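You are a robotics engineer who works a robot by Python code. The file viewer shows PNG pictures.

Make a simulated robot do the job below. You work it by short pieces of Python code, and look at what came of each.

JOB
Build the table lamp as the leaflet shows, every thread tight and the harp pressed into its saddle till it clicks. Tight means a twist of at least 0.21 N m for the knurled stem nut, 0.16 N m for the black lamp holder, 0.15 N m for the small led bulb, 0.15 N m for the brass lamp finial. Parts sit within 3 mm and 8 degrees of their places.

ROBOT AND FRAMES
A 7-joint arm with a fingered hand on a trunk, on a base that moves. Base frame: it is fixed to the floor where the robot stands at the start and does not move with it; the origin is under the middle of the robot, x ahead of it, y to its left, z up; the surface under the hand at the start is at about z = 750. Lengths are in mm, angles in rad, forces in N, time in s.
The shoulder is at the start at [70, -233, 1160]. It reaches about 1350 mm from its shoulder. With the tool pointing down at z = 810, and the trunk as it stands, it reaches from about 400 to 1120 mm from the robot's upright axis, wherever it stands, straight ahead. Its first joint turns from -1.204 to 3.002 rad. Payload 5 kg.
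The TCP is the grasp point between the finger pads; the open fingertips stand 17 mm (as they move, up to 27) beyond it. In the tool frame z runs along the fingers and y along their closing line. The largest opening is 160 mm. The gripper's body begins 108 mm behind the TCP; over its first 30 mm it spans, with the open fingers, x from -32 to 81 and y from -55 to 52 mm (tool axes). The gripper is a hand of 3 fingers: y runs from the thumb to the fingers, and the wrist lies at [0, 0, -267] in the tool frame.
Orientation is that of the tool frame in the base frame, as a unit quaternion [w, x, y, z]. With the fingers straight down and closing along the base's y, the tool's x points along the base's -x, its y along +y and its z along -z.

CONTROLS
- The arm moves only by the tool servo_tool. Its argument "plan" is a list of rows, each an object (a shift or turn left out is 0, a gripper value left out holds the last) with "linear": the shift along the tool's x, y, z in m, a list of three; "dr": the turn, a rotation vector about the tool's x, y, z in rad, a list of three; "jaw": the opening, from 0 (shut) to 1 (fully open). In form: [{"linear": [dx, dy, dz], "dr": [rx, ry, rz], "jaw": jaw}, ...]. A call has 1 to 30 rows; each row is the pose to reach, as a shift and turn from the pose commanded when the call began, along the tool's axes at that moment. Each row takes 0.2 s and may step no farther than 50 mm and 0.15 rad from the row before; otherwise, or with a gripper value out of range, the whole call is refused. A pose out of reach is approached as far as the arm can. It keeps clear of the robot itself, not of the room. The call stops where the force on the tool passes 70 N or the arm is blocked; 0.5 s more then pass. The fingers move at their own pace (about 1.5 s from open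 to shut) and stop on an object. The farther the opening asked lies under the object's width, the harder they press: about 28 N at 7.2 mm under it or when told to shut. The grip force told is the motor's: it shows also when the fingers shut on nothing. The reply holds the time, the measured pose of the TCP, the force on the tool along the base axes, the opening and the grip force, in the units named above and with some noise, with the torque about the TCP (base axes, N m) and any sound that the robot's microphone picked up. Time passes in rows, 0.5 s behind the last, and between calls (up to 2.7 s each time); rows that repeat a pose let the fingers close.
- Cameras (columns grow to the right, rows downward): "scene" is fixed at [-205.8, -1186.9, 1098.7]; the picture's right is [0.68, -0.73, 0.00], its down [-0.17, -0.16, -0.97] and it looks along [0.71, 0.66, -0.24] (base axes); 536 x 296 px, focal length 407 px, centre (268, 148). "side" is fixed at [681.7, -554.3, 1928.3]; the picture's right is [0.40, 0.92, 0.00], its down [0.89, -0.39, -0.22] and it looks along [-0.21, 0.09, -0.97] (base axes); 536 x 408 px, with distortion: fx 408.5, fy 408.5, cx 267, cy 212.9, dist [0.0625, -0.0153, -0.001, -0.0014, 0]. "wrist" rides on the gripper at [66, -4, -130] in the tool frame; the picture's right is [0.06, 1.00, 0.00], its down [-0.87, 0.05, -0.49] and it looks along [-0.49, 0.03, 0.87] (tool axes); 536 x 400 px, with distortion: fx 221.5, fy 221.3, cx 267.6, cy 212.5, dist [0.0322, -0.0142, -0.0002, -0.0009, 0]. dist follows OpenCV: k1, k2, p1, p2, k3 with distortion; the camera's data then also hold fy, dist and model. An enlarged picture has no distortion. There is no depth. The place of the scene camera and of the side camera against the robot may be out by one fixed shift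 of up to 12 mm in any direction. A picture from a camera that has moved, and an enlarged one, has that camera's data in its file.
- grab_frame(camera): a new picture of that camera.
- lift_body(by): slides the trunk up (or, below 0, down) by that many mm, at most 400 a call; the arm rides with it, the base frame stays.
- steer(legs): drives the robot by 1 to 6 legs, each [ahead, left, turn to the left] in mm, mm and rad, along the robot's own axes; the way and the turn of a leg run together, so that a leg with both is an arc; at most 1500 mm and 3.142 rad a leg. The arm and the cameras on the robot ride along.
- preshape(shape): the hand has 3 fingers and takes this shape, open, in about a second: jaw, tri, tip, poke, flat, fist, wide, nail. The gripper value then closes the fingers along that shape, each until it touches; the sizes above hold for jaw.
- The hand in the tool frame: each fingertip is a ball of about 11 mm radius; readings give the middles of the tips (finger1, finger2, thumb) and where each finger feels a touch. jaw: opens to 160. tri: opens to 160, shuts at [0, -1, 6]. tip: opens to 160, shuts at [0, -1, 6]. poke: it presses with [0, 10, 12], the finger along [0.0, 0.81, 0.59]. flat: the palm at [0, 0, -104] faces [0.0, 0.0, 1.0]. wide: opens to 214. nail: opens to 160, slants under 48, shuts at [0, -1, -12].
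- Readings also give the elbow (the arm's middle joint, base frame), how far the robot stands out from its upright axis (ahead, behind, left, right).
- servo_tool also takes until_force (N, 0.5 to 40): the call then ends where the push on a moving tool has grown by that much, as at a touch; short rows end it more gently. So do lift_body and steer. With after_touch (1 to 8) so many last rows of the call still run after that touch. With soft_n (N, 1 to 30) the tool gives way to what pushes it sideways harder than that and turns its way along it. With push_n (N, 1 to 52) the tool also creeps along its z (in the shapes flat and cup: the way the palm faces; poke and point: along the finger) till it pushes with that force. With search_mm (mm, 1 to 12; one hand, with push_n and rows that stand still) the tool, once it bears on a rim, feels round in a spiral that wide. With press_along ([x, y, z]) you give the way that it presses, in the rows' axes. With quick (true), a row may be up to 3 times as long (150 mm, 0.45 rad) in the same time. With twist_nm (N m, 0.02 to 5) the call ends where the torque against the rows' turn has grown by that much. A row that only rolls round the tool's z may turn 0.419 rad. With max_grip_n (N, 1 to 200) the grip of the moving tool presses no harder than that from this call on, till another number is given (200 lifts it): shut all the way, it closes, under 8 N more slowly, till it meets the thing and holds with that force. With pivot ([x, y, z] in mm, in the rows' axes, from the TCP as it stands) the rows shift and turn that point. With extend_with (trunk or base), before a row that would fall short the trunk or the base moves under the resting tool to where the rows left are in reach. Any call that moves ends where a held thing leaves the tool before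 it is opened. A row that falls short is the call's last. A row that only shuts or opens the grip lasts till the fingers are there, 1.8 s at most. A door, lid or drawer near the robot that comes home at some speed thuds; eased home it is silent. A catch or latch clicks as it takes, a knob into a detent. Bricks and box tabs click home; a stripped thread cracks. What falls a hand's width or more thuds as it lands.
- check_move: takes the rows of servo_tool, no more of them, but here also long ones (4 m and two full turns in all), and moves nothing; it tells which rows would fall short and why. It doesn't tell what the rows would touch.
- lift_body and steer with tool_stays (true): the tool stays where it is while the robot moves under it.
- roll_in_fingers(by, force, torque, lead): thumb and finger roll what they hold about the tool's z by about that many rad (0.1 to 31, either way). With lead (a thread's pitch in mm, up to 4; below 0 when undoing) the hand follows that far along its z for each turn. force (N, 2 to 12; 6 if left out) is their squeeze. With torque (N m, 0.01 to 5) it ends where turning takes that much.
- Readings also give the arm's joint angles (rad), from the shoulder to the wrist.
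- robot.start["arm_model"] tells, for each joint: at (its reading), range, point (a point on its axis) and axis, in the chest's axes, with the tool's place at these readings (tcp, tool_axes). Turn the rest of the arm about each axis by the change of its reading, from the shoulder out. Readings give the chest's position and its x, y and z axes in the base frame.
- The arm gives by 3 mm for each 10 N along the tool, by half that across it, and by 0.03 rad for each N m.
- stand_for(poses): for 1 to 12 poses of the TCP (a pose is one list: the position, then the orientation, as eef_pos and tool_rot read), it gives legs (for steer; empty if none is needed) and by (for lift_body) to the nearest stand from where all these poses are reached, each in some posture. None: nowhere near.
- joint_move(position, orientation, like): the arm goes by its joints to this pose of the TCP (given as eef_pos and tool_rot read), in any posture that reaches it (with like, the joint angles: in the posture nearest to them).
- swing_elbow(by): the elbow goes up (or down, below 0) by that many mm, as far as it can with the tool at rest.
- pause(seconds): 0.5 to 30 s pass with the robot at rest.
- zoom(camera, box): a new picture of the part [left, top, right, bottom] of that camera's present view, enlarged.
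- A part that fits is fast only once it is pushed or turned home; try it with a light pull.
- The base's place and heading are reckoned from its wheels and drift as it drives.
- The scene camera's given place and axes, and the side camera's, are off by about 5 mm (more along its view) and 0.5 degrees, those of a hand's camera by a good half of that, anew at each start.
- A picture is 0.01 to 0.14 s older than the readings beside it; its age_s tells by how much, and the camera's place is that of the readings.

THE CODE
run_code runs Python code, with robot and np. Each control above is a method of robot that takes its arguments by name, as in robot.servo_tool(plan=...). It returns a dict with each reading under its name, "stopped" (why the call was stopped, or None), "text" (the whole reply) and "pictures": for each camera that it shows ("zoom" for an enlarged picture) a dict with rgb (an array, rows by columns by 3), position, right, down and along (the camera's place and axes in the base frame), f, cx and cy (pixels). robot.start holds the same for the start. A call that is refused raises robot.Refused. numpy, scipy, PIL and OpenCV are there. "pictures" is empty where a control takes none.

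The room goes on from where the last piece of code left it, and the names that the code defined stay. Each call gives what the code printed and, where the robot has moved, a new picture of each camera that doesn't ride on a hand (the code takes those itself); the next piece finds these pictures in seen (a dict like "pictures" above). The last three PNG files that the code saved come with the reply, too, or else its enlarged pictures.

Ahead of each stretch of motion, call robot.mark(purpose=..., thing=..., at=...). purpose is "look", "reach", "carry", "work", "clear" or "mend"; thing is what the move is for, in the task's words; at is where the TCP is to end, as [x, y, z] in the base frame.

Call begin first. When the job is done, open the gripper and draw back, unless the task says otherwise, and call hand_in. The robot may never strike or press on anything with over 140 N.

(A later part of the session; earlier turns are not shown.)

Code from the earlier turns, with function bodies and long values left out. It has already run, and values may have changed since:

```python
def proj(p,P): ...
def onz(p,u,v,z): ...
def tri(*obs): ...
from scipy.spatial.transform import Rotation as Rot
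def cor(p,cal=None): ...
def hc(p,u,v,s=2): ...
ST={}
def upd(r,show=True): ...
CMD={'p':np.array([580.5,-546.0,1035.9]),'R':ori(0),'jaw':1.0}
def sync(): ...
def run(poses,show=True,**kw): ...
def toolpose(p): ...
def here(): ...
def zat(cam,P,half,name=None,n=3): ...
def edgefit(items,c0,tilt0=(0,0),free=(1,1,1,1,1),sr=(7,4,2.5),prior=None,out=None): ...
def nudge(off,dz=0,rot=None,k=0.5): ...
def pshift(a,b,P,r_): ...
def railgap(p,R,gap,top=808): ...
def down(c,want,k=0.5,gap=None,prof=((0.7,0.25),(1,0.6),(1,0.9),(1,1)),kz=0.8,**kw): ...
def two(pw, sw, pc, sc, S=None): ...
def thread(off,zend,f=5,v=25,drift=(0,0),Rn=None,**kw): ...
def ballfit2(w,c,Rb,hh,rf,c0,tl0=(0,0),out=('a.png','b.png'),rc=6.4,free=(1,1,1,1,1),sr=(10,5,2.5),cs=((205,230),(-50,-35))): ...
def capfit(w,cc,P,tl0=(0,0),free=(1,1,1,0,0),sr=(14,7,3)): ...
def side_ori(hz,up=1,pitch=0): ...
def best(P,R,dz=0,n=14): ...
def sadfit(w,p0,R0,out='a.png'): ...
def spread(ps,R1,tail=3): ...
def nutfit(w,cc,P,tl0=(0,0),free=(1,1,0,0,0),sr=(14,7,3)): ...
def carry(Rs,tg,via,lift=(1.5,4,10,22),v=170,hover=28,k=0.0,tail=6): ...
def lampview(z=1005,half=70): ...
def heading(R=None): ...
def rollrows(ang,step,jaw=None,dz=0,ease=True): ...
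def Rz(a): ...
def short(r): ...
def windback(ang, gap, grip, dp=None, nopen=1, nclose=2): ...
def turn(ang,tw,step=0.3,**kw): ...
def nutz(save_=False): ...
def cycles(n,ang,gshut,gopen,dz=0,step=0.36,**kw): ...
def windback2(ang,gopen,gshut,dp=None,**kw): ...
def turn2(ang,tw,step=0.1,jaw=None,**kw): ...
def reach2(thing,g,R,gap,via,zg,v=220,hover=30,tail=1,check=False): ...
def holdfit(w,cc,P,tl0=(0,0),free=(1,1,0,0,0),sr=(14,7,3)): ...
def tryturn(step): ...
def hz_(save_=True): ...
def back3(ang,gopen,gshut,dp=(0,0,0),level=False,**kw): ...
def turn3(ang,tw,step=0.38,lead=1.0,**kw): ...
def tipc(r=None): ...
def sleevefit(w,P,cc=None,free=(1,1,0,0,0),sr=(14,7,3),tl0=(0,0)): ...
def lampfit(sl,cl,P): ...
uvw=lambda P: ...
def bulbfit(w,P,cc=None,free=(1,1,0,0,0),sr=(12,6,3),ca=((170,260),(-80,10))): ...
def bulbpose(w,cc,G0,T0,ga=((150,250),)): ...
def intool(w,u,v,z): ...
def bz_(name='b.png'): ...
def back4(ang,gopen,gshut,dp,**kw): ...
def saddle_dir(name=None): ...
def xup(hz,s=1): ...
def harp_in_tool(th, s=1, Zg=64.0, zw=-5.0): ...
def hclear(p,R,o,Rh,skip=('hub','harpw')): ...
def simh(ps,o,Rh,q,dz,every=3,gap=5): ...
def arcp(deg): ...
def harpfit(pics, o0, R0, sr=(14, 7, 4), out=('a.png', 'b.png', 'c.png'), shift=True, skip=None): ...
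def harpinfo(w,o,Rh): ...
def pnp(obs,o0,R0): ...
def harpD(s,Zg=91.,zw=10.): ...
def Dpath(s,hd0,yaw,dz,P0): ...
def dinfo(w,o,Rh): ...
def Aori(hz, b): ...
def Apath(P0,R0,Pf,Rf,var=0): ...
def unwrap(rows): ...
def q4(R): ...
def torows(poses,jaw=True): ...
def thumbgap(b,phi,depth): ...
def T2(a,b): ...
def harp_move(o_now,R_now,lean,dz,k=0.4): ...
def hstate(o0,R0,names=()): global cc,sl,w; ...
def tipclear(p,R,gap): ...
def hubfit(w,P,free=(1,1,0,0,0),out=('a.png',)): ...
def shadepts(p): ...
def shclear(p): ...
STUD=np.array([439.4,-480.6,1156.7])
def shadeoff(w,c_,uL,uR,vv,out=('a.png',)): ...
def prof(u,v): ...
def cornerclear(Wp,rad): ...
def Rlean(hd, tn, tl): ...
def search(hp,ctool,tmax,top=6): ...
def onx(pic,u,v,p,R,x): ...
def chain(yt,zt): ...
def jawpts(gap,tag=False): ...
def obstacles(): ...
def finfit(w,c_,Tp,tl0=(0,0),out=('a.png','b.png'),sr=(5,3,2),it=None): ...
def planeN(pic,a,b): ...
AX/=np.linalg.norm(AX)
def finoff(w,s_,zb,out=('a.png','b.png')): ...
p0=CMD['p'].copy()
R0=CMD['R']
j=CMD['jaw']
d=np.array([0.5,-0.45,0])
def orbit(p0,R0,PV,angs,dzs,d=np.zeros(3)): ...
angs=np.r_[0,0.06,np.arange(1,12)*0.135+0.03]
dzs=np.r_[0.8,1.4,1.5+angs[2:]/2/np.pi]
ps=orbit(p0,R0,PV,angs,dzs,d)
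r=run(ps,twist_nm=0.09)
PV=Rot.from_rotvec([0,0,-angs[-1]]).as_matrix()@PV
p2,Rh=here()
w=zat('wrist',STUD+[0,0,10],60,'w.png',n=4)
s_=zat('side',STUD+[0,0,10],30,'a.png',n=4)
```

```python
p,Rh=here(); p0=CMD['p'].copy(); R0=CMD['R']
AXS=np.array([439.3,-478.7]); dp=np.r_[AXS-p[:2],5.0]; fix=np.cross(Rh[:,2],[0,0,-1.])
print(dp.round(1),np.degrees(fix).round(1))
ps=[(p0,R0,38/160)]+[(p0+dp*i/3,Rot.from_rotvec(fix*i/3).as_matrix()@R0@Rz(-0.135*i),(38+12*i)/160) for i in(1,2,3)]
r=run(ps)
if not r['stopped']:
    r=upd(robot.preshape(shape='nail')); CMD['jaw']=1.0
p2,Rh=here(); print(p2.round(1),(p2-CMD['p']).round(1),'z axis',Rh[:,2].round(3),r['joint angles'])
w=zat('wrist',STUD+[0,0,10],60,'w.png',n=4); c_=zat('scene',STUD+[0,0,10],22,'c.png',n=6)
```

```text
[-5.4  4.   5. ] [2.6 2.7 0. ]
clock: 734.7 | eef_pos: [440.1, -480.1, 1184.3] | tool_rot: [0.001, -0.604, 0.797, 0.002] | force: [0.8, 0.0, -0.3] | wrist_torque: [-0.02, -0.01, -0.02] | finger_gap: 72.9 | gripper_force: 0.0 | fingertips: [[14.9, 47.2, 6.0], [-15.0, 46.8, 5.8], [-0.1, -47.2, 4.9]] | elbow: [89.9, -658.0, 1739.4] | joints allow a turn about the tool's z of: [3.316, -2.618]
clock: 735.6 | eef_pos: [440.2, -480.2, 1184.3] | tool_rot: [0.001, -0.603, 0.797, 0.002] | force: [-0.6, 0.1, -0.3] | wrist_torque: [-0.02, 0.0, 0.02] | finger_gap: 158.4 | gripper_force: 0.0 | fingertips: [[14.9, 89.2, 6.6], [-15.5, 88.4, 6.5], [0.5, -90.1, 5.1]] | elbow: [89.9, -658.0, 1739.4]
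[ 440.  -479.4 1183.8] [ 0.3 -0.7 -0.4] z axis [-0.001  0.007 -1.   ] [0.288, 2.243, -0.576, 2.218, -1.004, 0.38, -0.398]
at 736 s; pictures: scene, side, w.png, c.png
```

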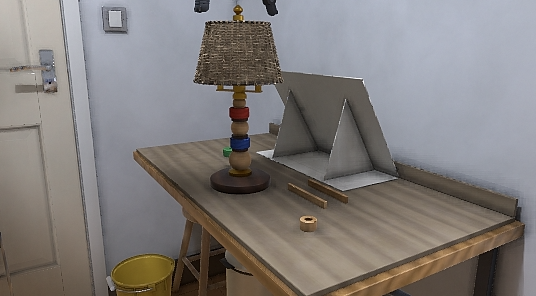

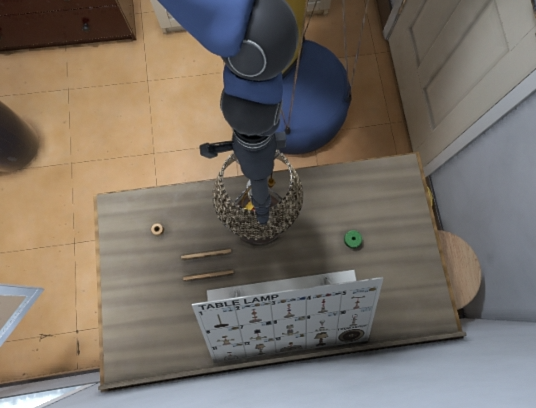

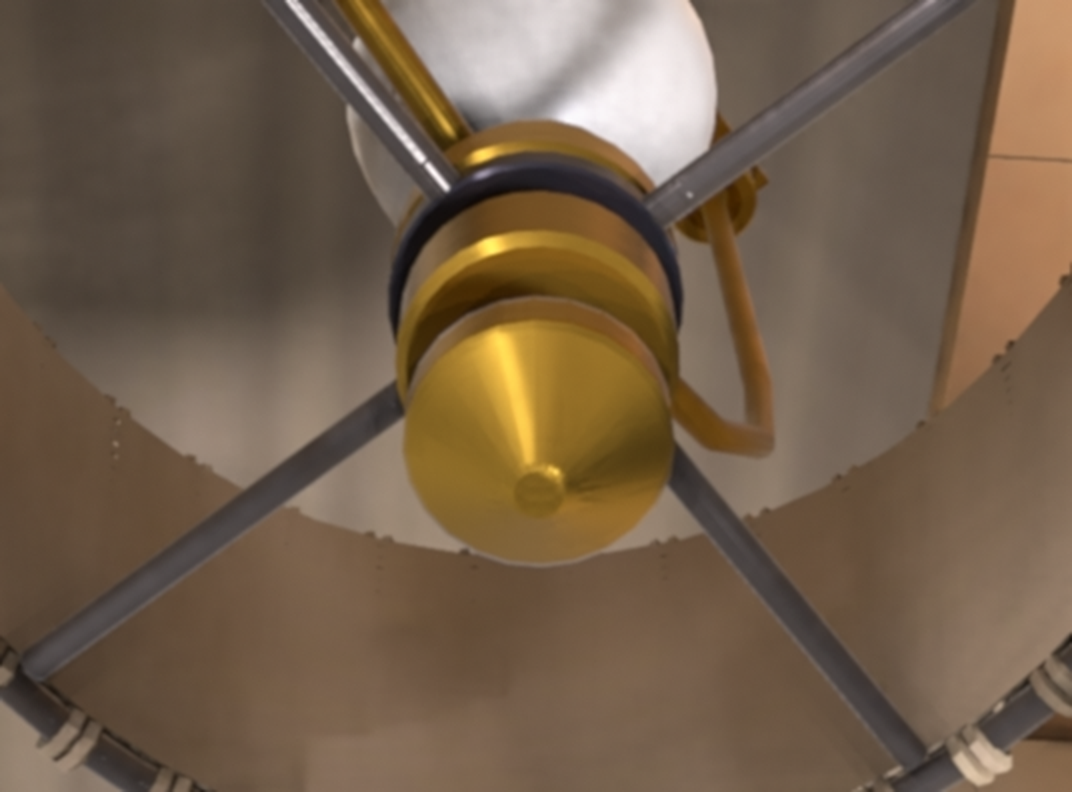

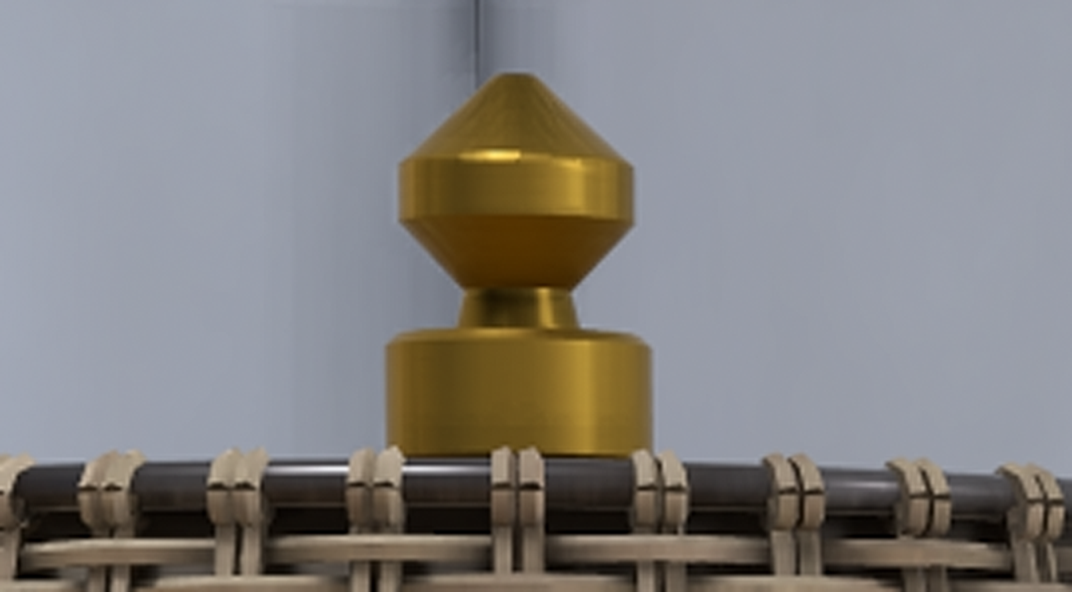

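```python
pw,Rw=toolpose(w); Tw=onz(*hc(w,539,492),1186.8); print('tip',Tw.round(1),'tool',(Rw.T@(Tw-pw)).round(1)); print(tri(hc(w,539,492),hc(c_,516,73)))
p,Rh=here(); p0=CMD['p'].copy(); R0=CMD['R']
want=Tw-Rw[:,0]*0.7; dp=np.r_[(want-pw)[:2],1157.4-p[2]]; fix=np.cross(Rh[:,2],[0,0,-1.]); print(dp.round(1),fix.round(3))
ps=[(p0,R0@Rz(-0.385*i),max(32,160-26*i)/160) for i in range(1,6)]
R1=ps[-1][1]
for i,(a,b) in enumerate(((0.3,0.1),(0.7,0.35),(1,0.7),(1,0.93),(1,1))):
    ps.append((p0+dp*[a,a,b],Rot.from_rotvec(fix*a).as_matrix()@R1@Rz(-0.13*min(i+1,4)),32/160))
r=run(ps)
p2,Rh=here(); print(p2.round(1),(p2-CMD['p']).round(1),'z axis',Rh[:,2].round(3),r['joint angles'])
w=zat('wrist',STUD+[0,0,14],60,'w.png',n=4); c_=zat('scene',STUD+[0,0,10],22,'c.png',n=6)
```

```text
tip [ 439.  -481.7 1186.8] tool [ 3.   0.1 -3.4]
(array([ 438.38864725, -480.59809801, 1186.04741788]), [np.float64(0.9319405385473163), np.float64(0.9319405385472397)])
[ -0.8  -2.2 -26.4] [-0.007 -0.001 -0.   ]
clock: 738.1 | eef_pos: [439.1, -481.6, 1155.7] | tool_rot: [0.001, 0.955, 0.297, 0.001] | force: [0.8, -0.3, -0.4] | wrist_torque: [0.0, -0.03, 0.01] | finger_gap: 40.5 | gripper_force: 0.1 | fingertips: [[14.4, 25.6, -12.0], [-14.9, 25.5, -12.2], [-0.5, -34.3, -11.8]] | elbow: [114.4, -605.4, 1791.7] | joints allow a turn about the tool's z of: [5.76, -0.175]
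[ 438.7 -481.1 1157.2] [-0.2 -0.3 -0.5] z axis [ 0.002 -0.001 -1.   ] [0.133, 2.344, -0.628, 2.232, -0.775, 0.354, -2.808]
at 738 s; pictures: scene, side, w.png, c.png
```

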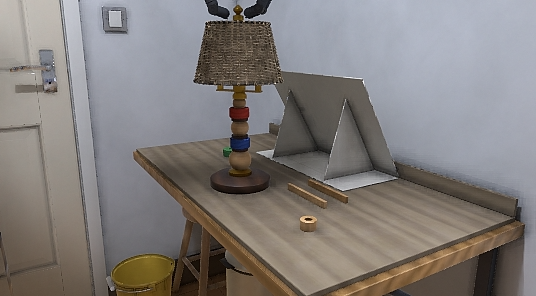

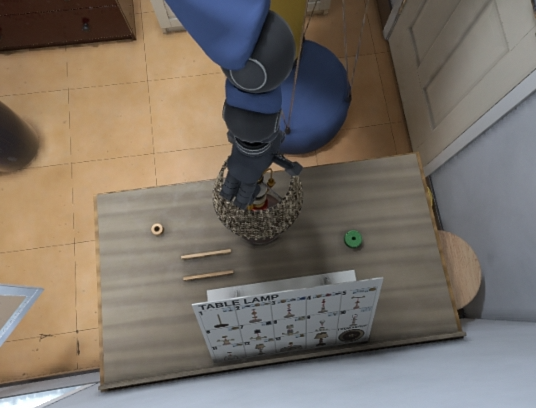

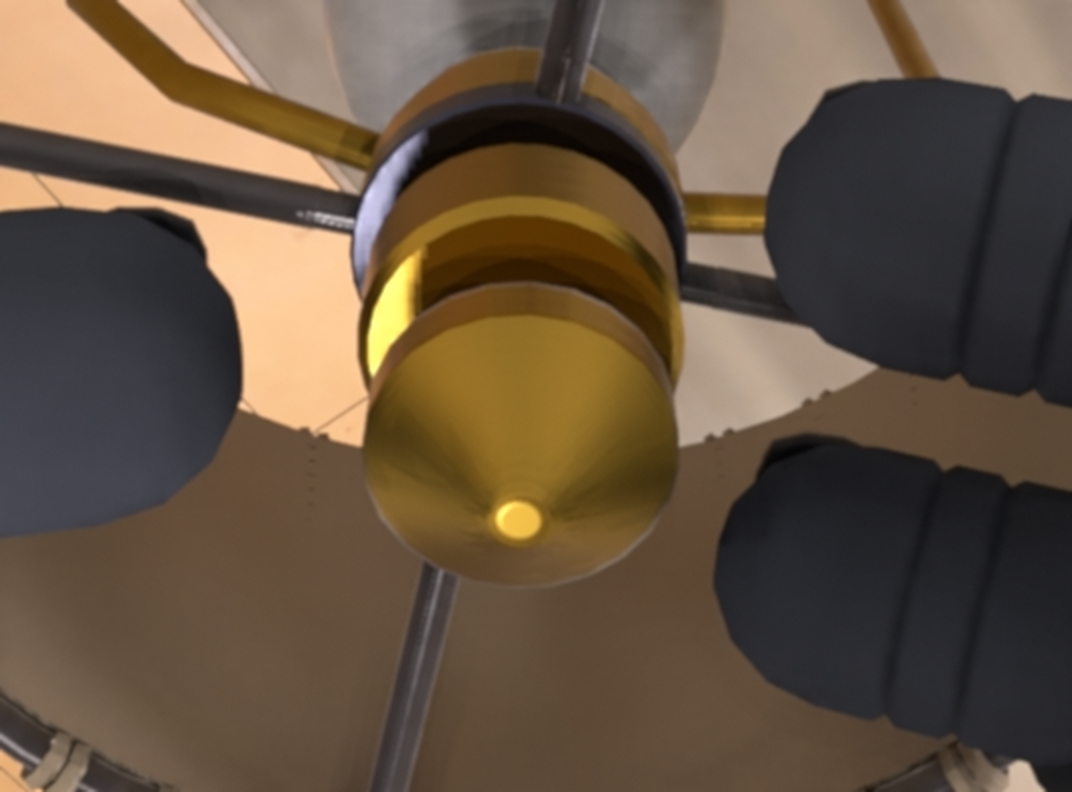

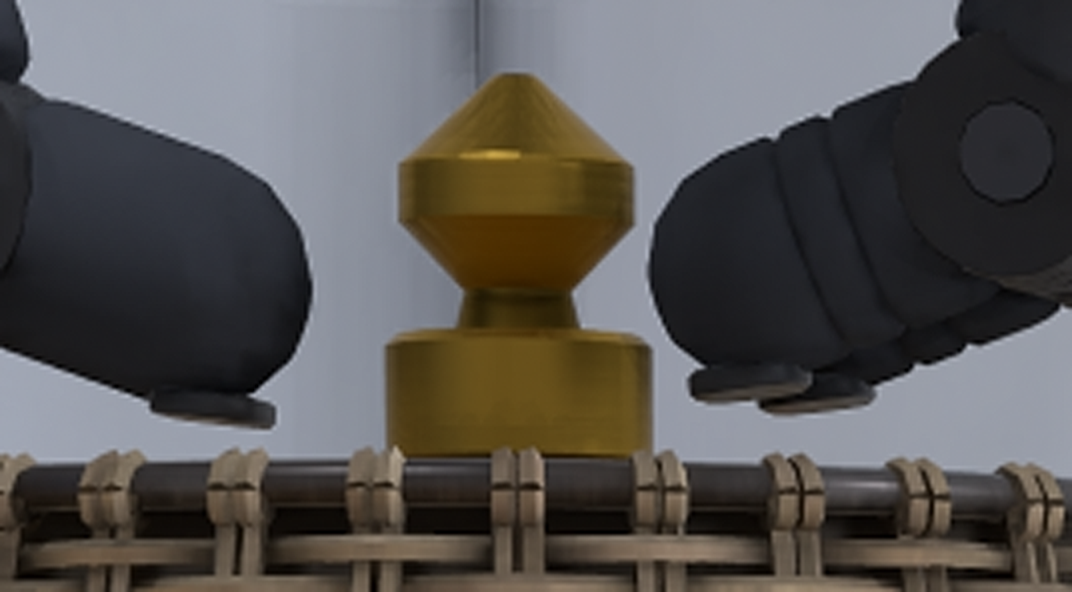

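```python
w=zat('wrist',STUD+[0,0,14],60,'w.png',n=4); c_=zat('scene',STUD+[0,0,10],22,'c.png',n=4)
pw,Rw=toolpose(w); print(pw.round(1))
uv=proj(cor(w),Tw)[0]*2; print(uv)
c,tl,m=edgefit([(w,10.8,-7.9,(95,265)),(w,10.8,-12.6,(-40,40)),(w,12.3,-24.8,(-70,70))],np.r_[pw[:2],1186.6],free=(1,1,1,0,0),sr=(14,6,2.5),out=('a.png',)); print(c.round(1),m,'tool',(Rw.T@(c-pw)).round(1))
```

```text
[ 438.5 -480.8 1158.2]
[545.04334253 529.13795849]
[ 438.5 -480.  1186.5] 0.566288529545369 tool [  0.5  -0.7 -28.2]
at 738 s; pictures: w.png, c.png, a.png
```

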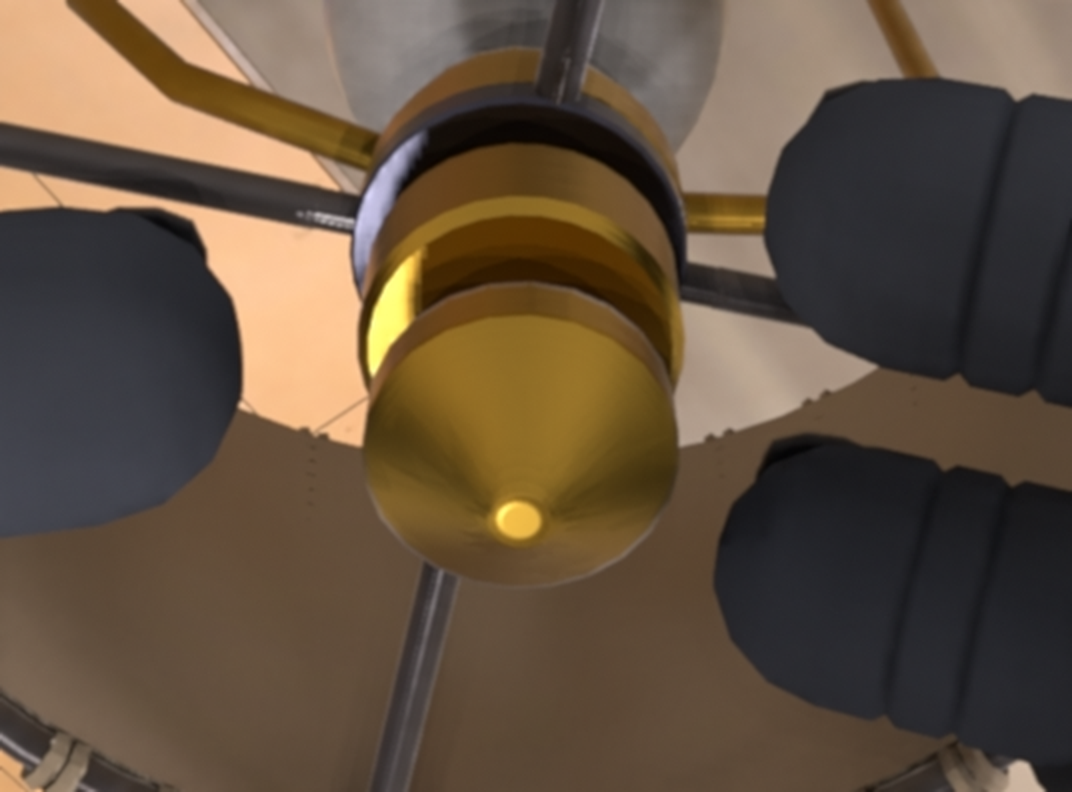

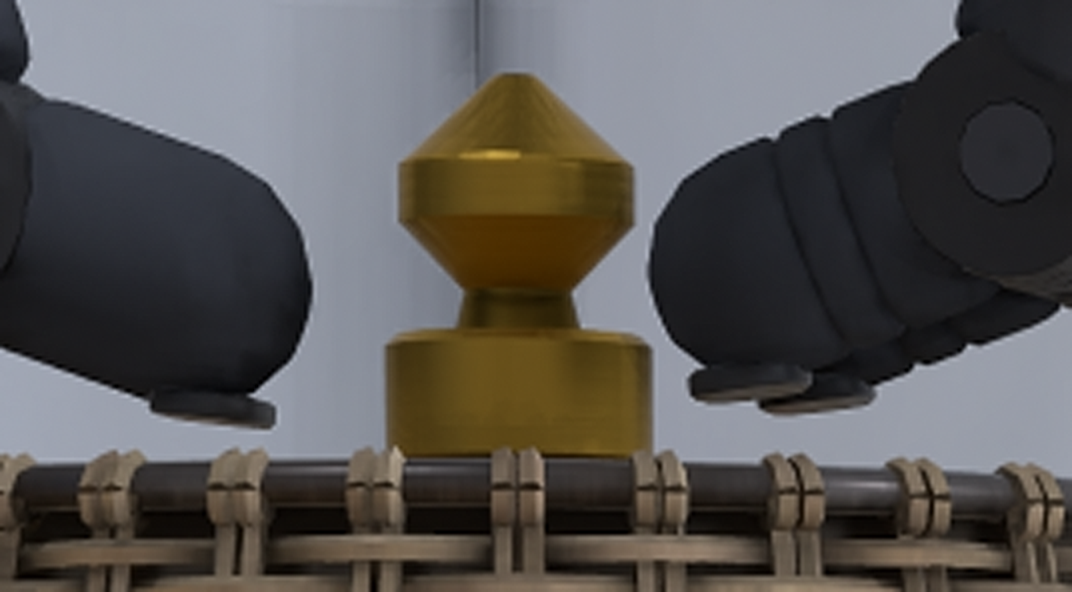

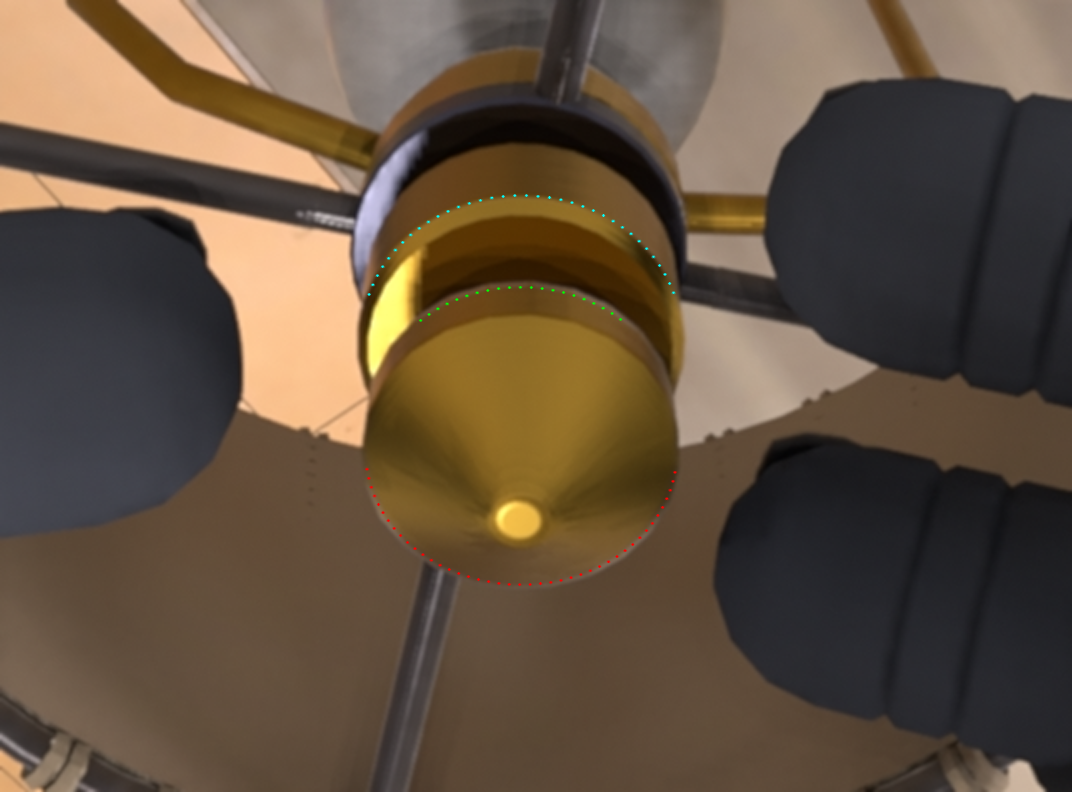

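```python
p0,R0=CMD['p'].copy(),CMD['R']
r=run([(p0,R0,0.0)],max_grip_n=8)
if abs(r['force'][0])+abs(r['force'][1])<6:
    r=turn3(5.6,0.09,0.38,1.0); print(r['fingertips'],r.get('touch'))
c_=zat('scene',STUD+[0,0,10],22,'c.png',n=4); w=zat('wrist',STUD+[0,0,14],60,'w.png',n=3)
```

```text
clock: 739.9 | eef_pos: [438.8, -481.4, 1156.2] | tool_rot: [0.002, 0.955, 0.297, 0.001] | force: [-0.1, 0.8, 1.2] | mean force: [-0.26, 0.13, 0.45] | wrist_torque: [-0.02, -0.01, 0.0] | finger_gap: 11.9 | gripper_force: 8.3 | fingertips: [[14.6, 15.8, -10.5], [-15.3, 15.6, -10.9], [-0.8, -20.8, -12.6]] | touch: [[8.9, 9.0, -2.0], [-9.1, 7.7, -1.3], [0.4, -12.4, -7.6]] | elbow: [114.4, -605.4, 1791.7] | joints allow a turn about the tool's z of: [5.76, -0.175]
 turn t743.3 p[438.8, -481.9, 1155.5] F[1.4, 2.8, 1.9] Tz0.03 gap12.0 g7.7 q7 2.737  [] dq 5.54 
[[14.6, 15.8, -10.5], [-15.3, 15.6, -10.9], [-0.8, -20.8, -12.6]] [[9.8, 9.4, -1.6], [-8.9, 8.3, -1.5], [0.2, -12.4, -6.2]]
at 743 s; pictures: scene, side, c.png, w.png
```

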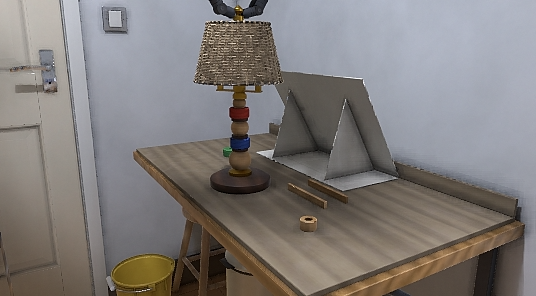

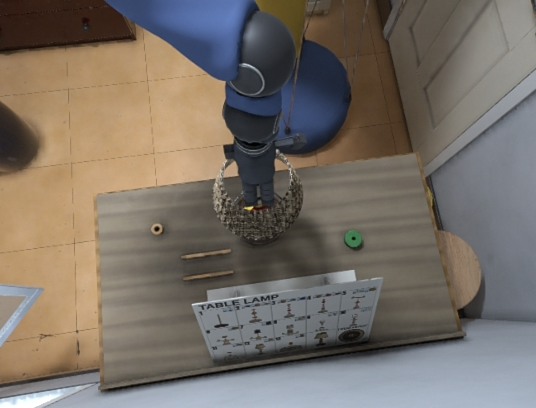

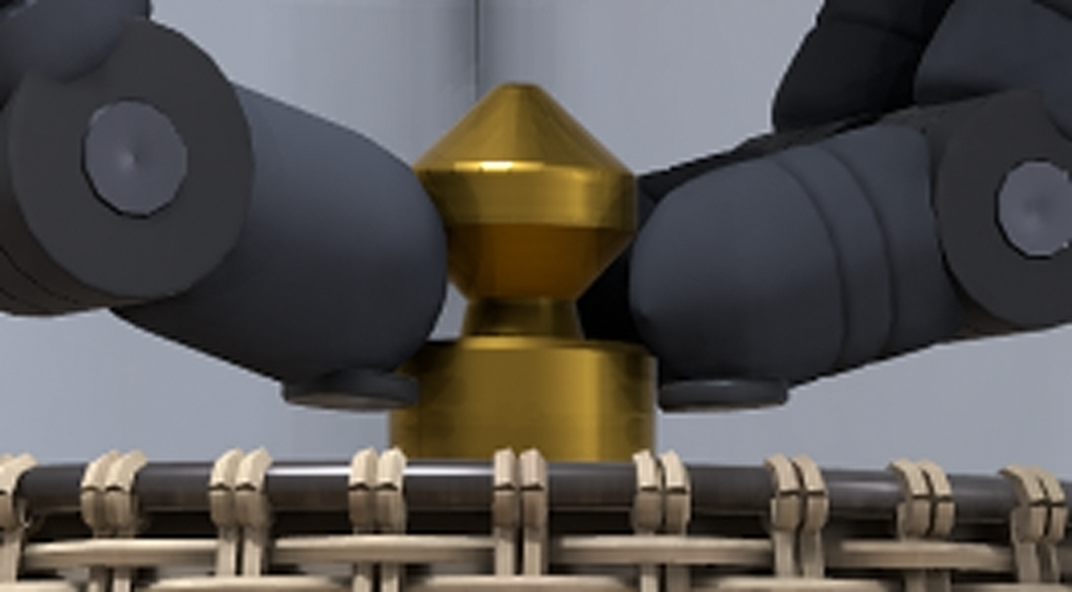

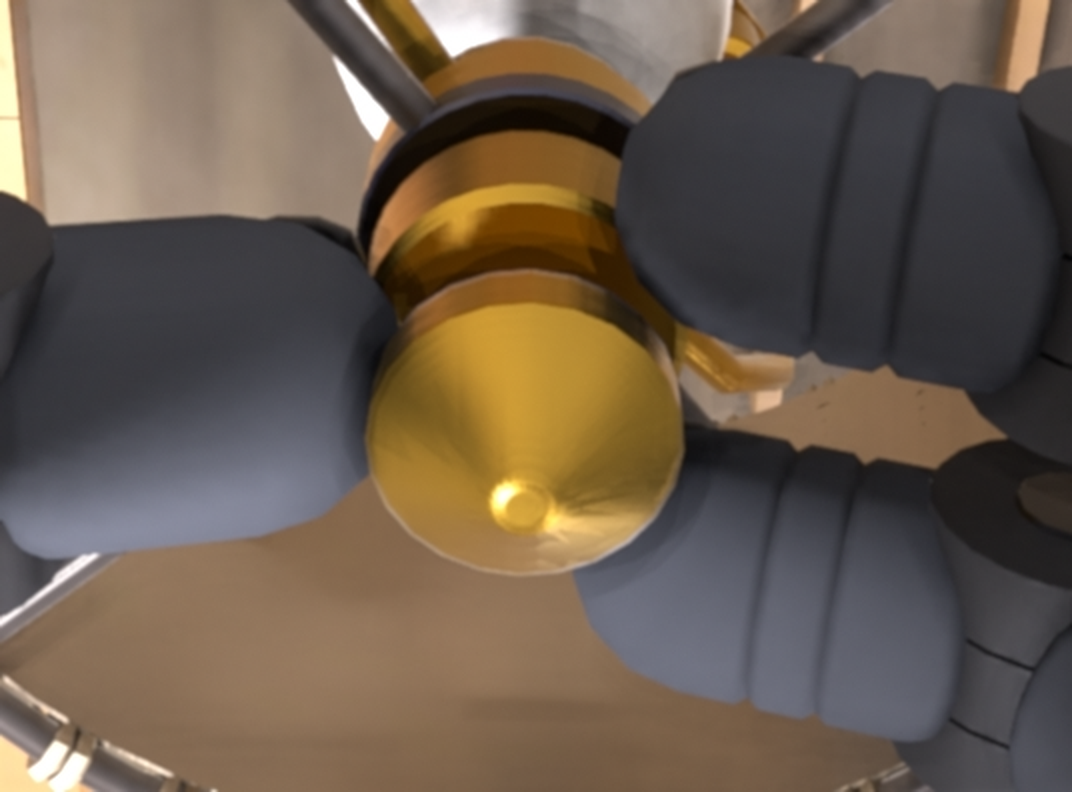

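```python
def fincycle(dp=(0,0,0),step=0.38,tw=0.07):
    r=back3(5.6 if ST['joint angles'][6]>2.7 else ST['joint angles'][6]+2.85,27,0,dp)
    if r['stopped']: return r
    r=turn3(5.6,tw,step,1.0); return r
r=fincycle((0.2,0.6,0)); print(r['fingertips'],r.get('touch'))
c_=zat('scene',STUD+[0,0,10],22,'c.png',n=4); w=zat('wrist',STUD+[0,0,14],60,'w.png',n=3)
```

```text
back t749.1 p[439.2, -480.3, 1156.6] F[0.0, 0.0, 0.5] Tz-0.03 gap13.1 g8.3 q7 -2.808  []
 turn t752.6 p[438.9, -480.6, 1154.3] F[-0.6, -0.2, 1.0] Tz0.04 gap12.7 g8.3 q7 2.737  [] dq 5.54 
[[14.7, 14.1, -10.6], [-15.4, 15.3, -12.0], [0.3, -20.9, -12.9]] [[9.3, 7.8, -2.1], [-9.5, 8.6, -1.5], [0.4, -12.1, -8.0]]
at 753 s; pictures: scene, side, c.png, w.png
```

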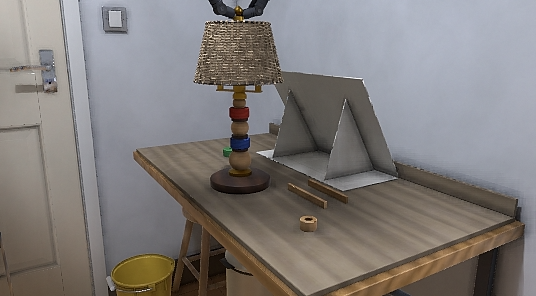

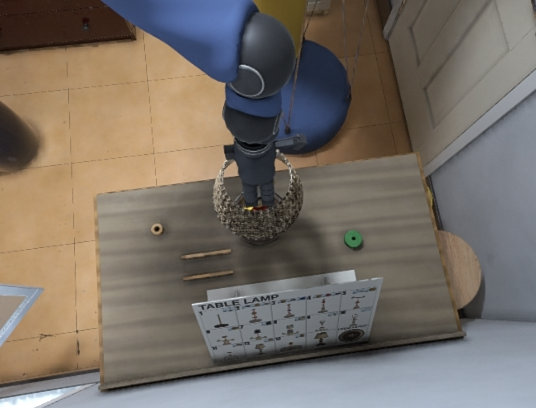

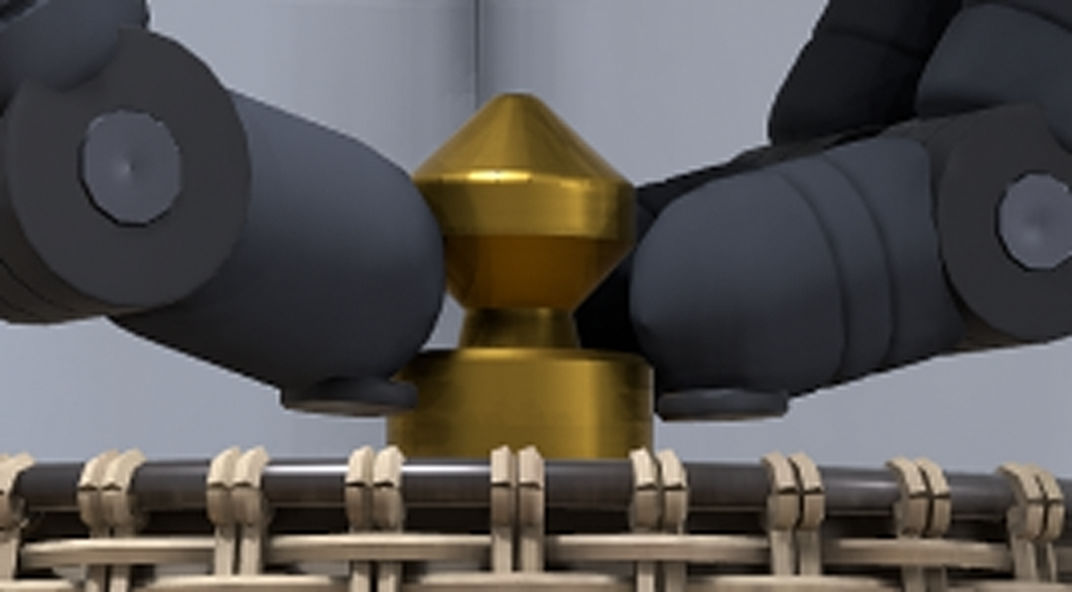

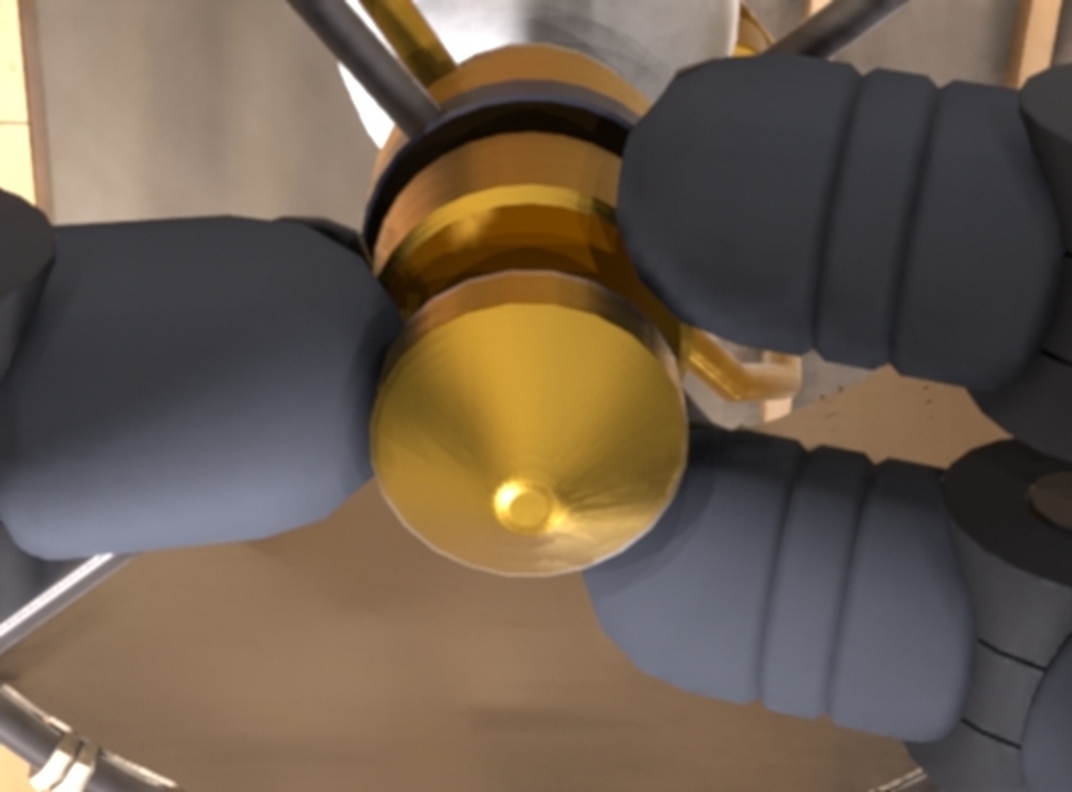

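```python
r=fincycle((0,0,0),step=0.33,tw=0.085); print(r['fingertips'],r.get('touch'))
c_=zat('scene',STUD+[0,0,10],22,'c.png',n=4); w=zat('wrist',STUD+[0,0,14],60,'w.png',n=3)
```

```text
back t758.6 p[436.9, -480.7, 1155.5] F[0.5, -0.4, -0.4] Tz0.0 gap13.1 g5.8 q7 -2.808  []
 turn t762.5 p[436.9, -480.9, 1155.4] F[2.8, -1.1, -1.0] Tz0.02 gap11.4 g8.4 q7 2.735  [] dq 5.54 
[[15.5, 14.5, -11.2], [-15.4, 15.8, -11.1], [0.3, -20.9, -12.9]] [[8.8, 8.5, -2.0], [-8.7, 8.0, -1.2], [-0.5, -11.8, -10.7]]
at 762 s; pictures: scene, side, c.png, w.png
```

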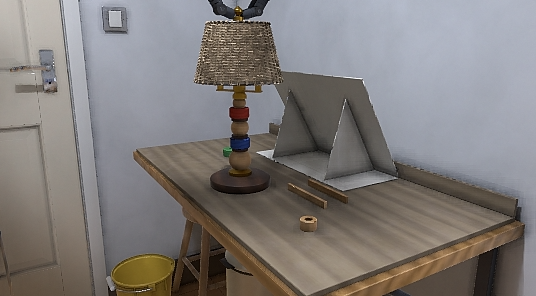

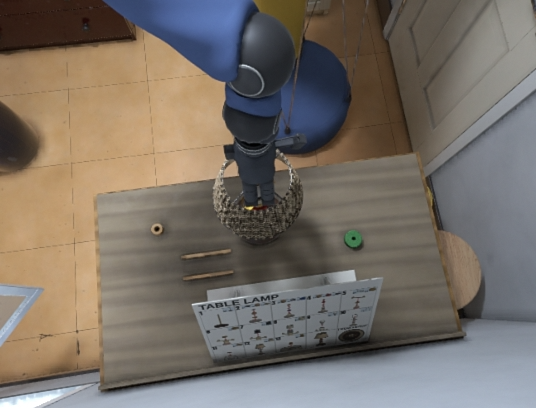

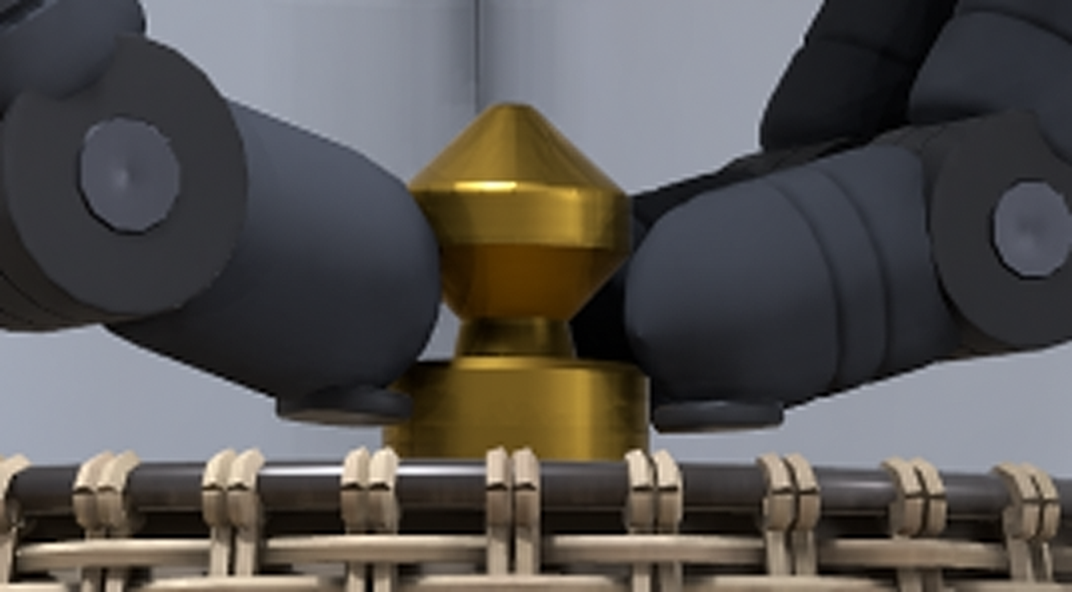

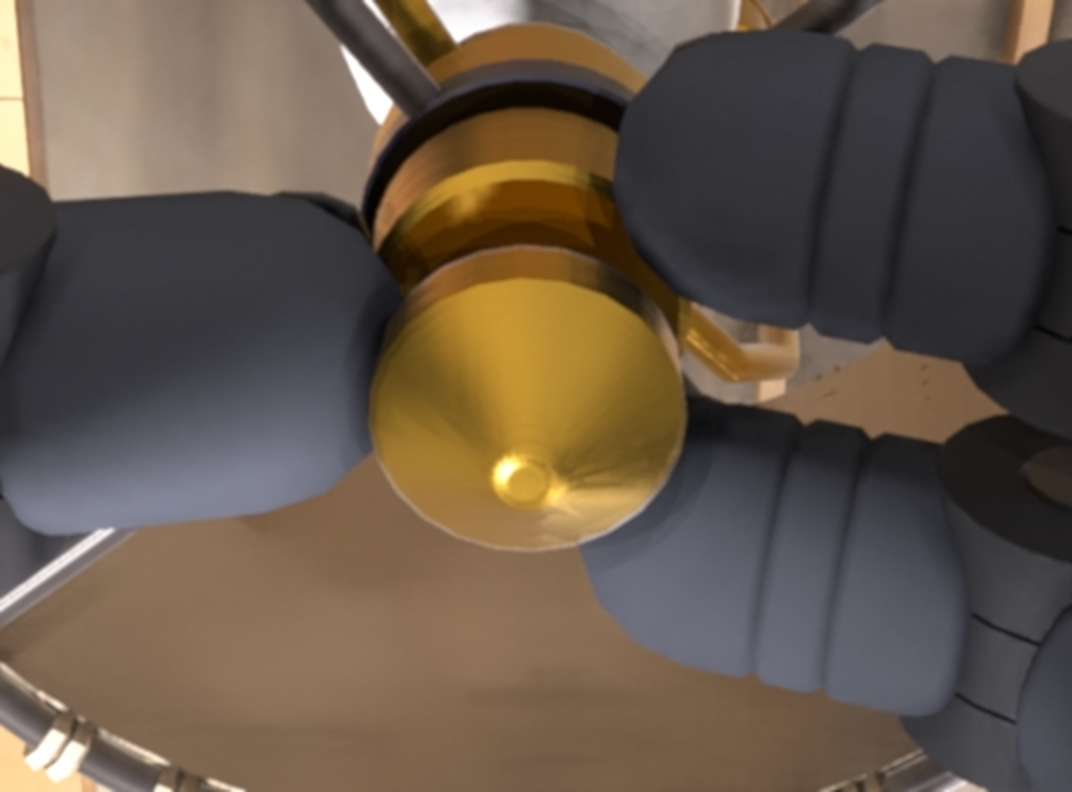

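```python
r=fincycle((0.8,-0.3,0),step=0.22,tw=0.085); print(r['fingertips'],r.get('touch'))
c_=zat('scene',STUD+[0,0,10],22,'c.png',n=4); w=zat('wrist',STUD+[0,0,14],60,'w.png',n=3)
```

```text
back t768.5 p[440.1, -481.9, 1156.0] F[2.1, -1.2, 0.0] Tz0.08 gap12.3 g5.7 q7 -2.806  []
 turn t774.2 p[440.8, -481.2, 1155.1] F[0.5, 2.6, 0.7] Tz0.01 gap11.8 g8.4 q7 2.731  [] dq 5.54 
[[14.8, 13.4, -12.5], [-15.8, 16.0, -11.8], [-0.2, -22.6, -12.9]] [[9.4, 5.2, -1.8], [-8.6, 7.9, -1.6], [-0.2, -11.8, -10.1]]
at 774 s; pictures: scene, side, c.png, w.png
```

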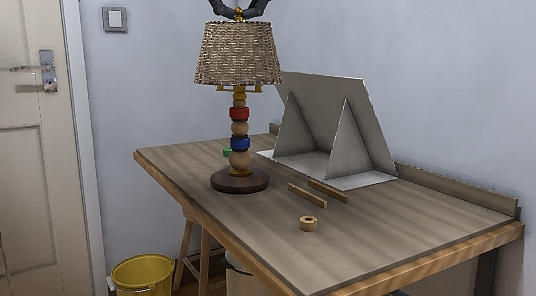

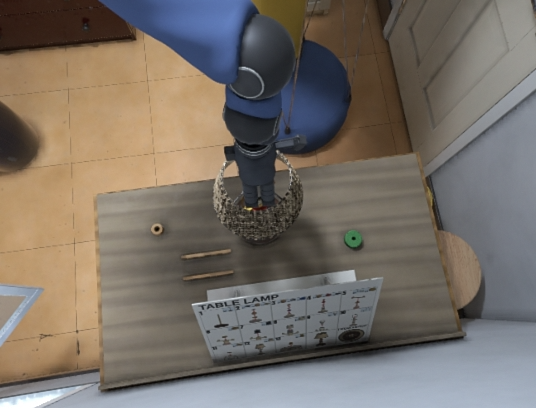

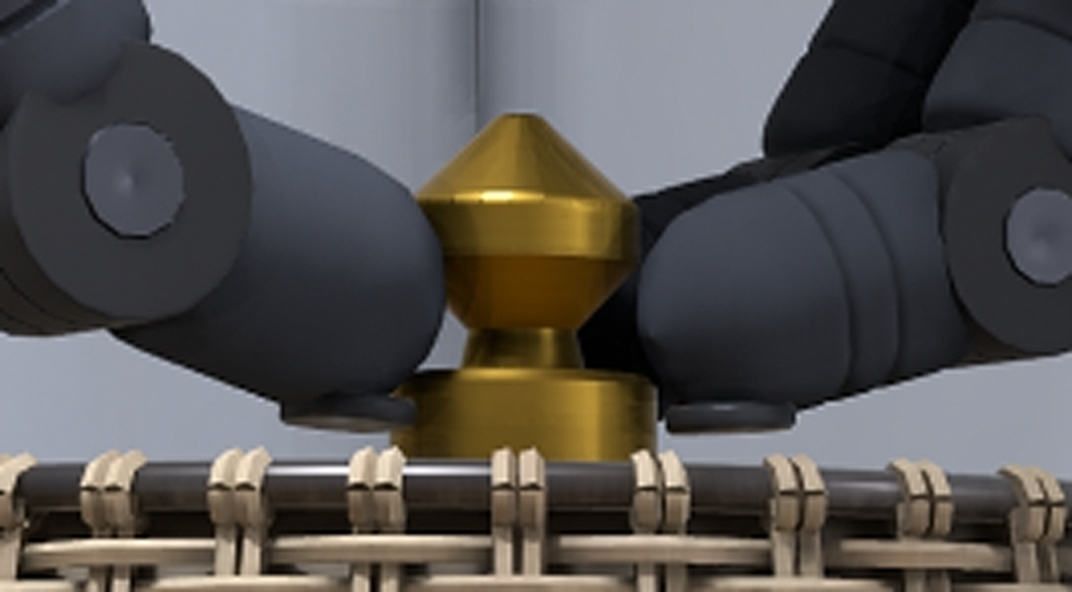

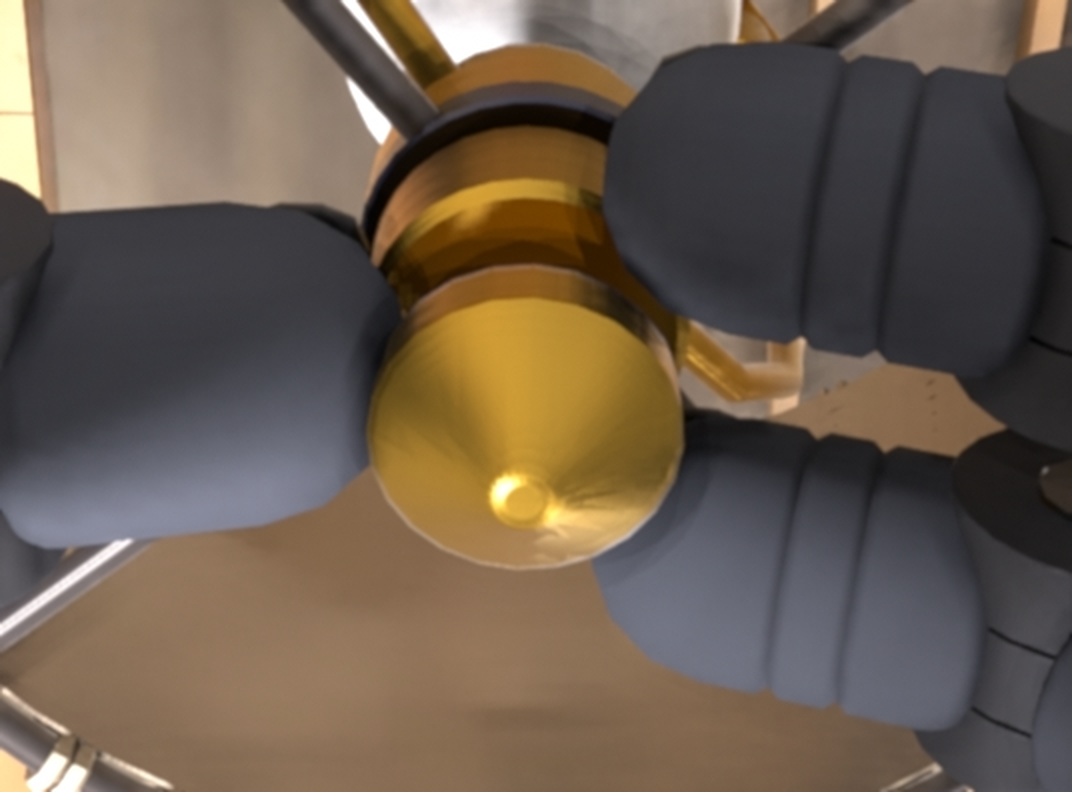

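```python
r=back3(5.6,27,0,(-0.4,0.5,0),max_grip_n=13)
tz0=r['wrist_torque'][2]; print(r['fingertips'],r.get('touch'))
r=turn3(3.6,float(np.clip(0.11-tz0,0.06,0.14)),0.12,1.0); print(r['fingertips'],r.get('touch'))
c_=zat('scene',STUD+[0,0,10],22,'c.png',n=4); w=zat('wrist',STUD+[0,0,14],60,'w.png',n=3)
```

```text
back t780.1 p[438.6, -480.6, 1154.6] F[0.7, -0.8, 0.9] Tz0.02 gap11.9 g9.4 q7 -2.803  []
[[15.0, 15.3, -11.4], [-14.8, 15.8, -10.9], [-0.5, -21.1, -14.5]] [[8.9, 7.6, -1.5], [-8.8, 8.6, -1.7], [-0.3, -11.1, -9.4]]
 turn t786.3 p[438.1, -480.3, 1154.3] F[-0.7, -0.5, 0.4] Tz-0.04 gap11.9 g13.2 q7 0.41 stopped in row 28: the torque grew by the amount asked; the commanded pose is now the measured one [] dq 3.21 
[[15.0, 15.3, -11.4], [-14.8, 15.8, -10.9], [-0.5, -21.1, -14.5]] [[9.6, 7.8, -2.3], [-8.9, 7.4, -2.2], [0.1, -11.6, -7.8]]
at 786 s; pictures: scene, side, c.png, w.png
```

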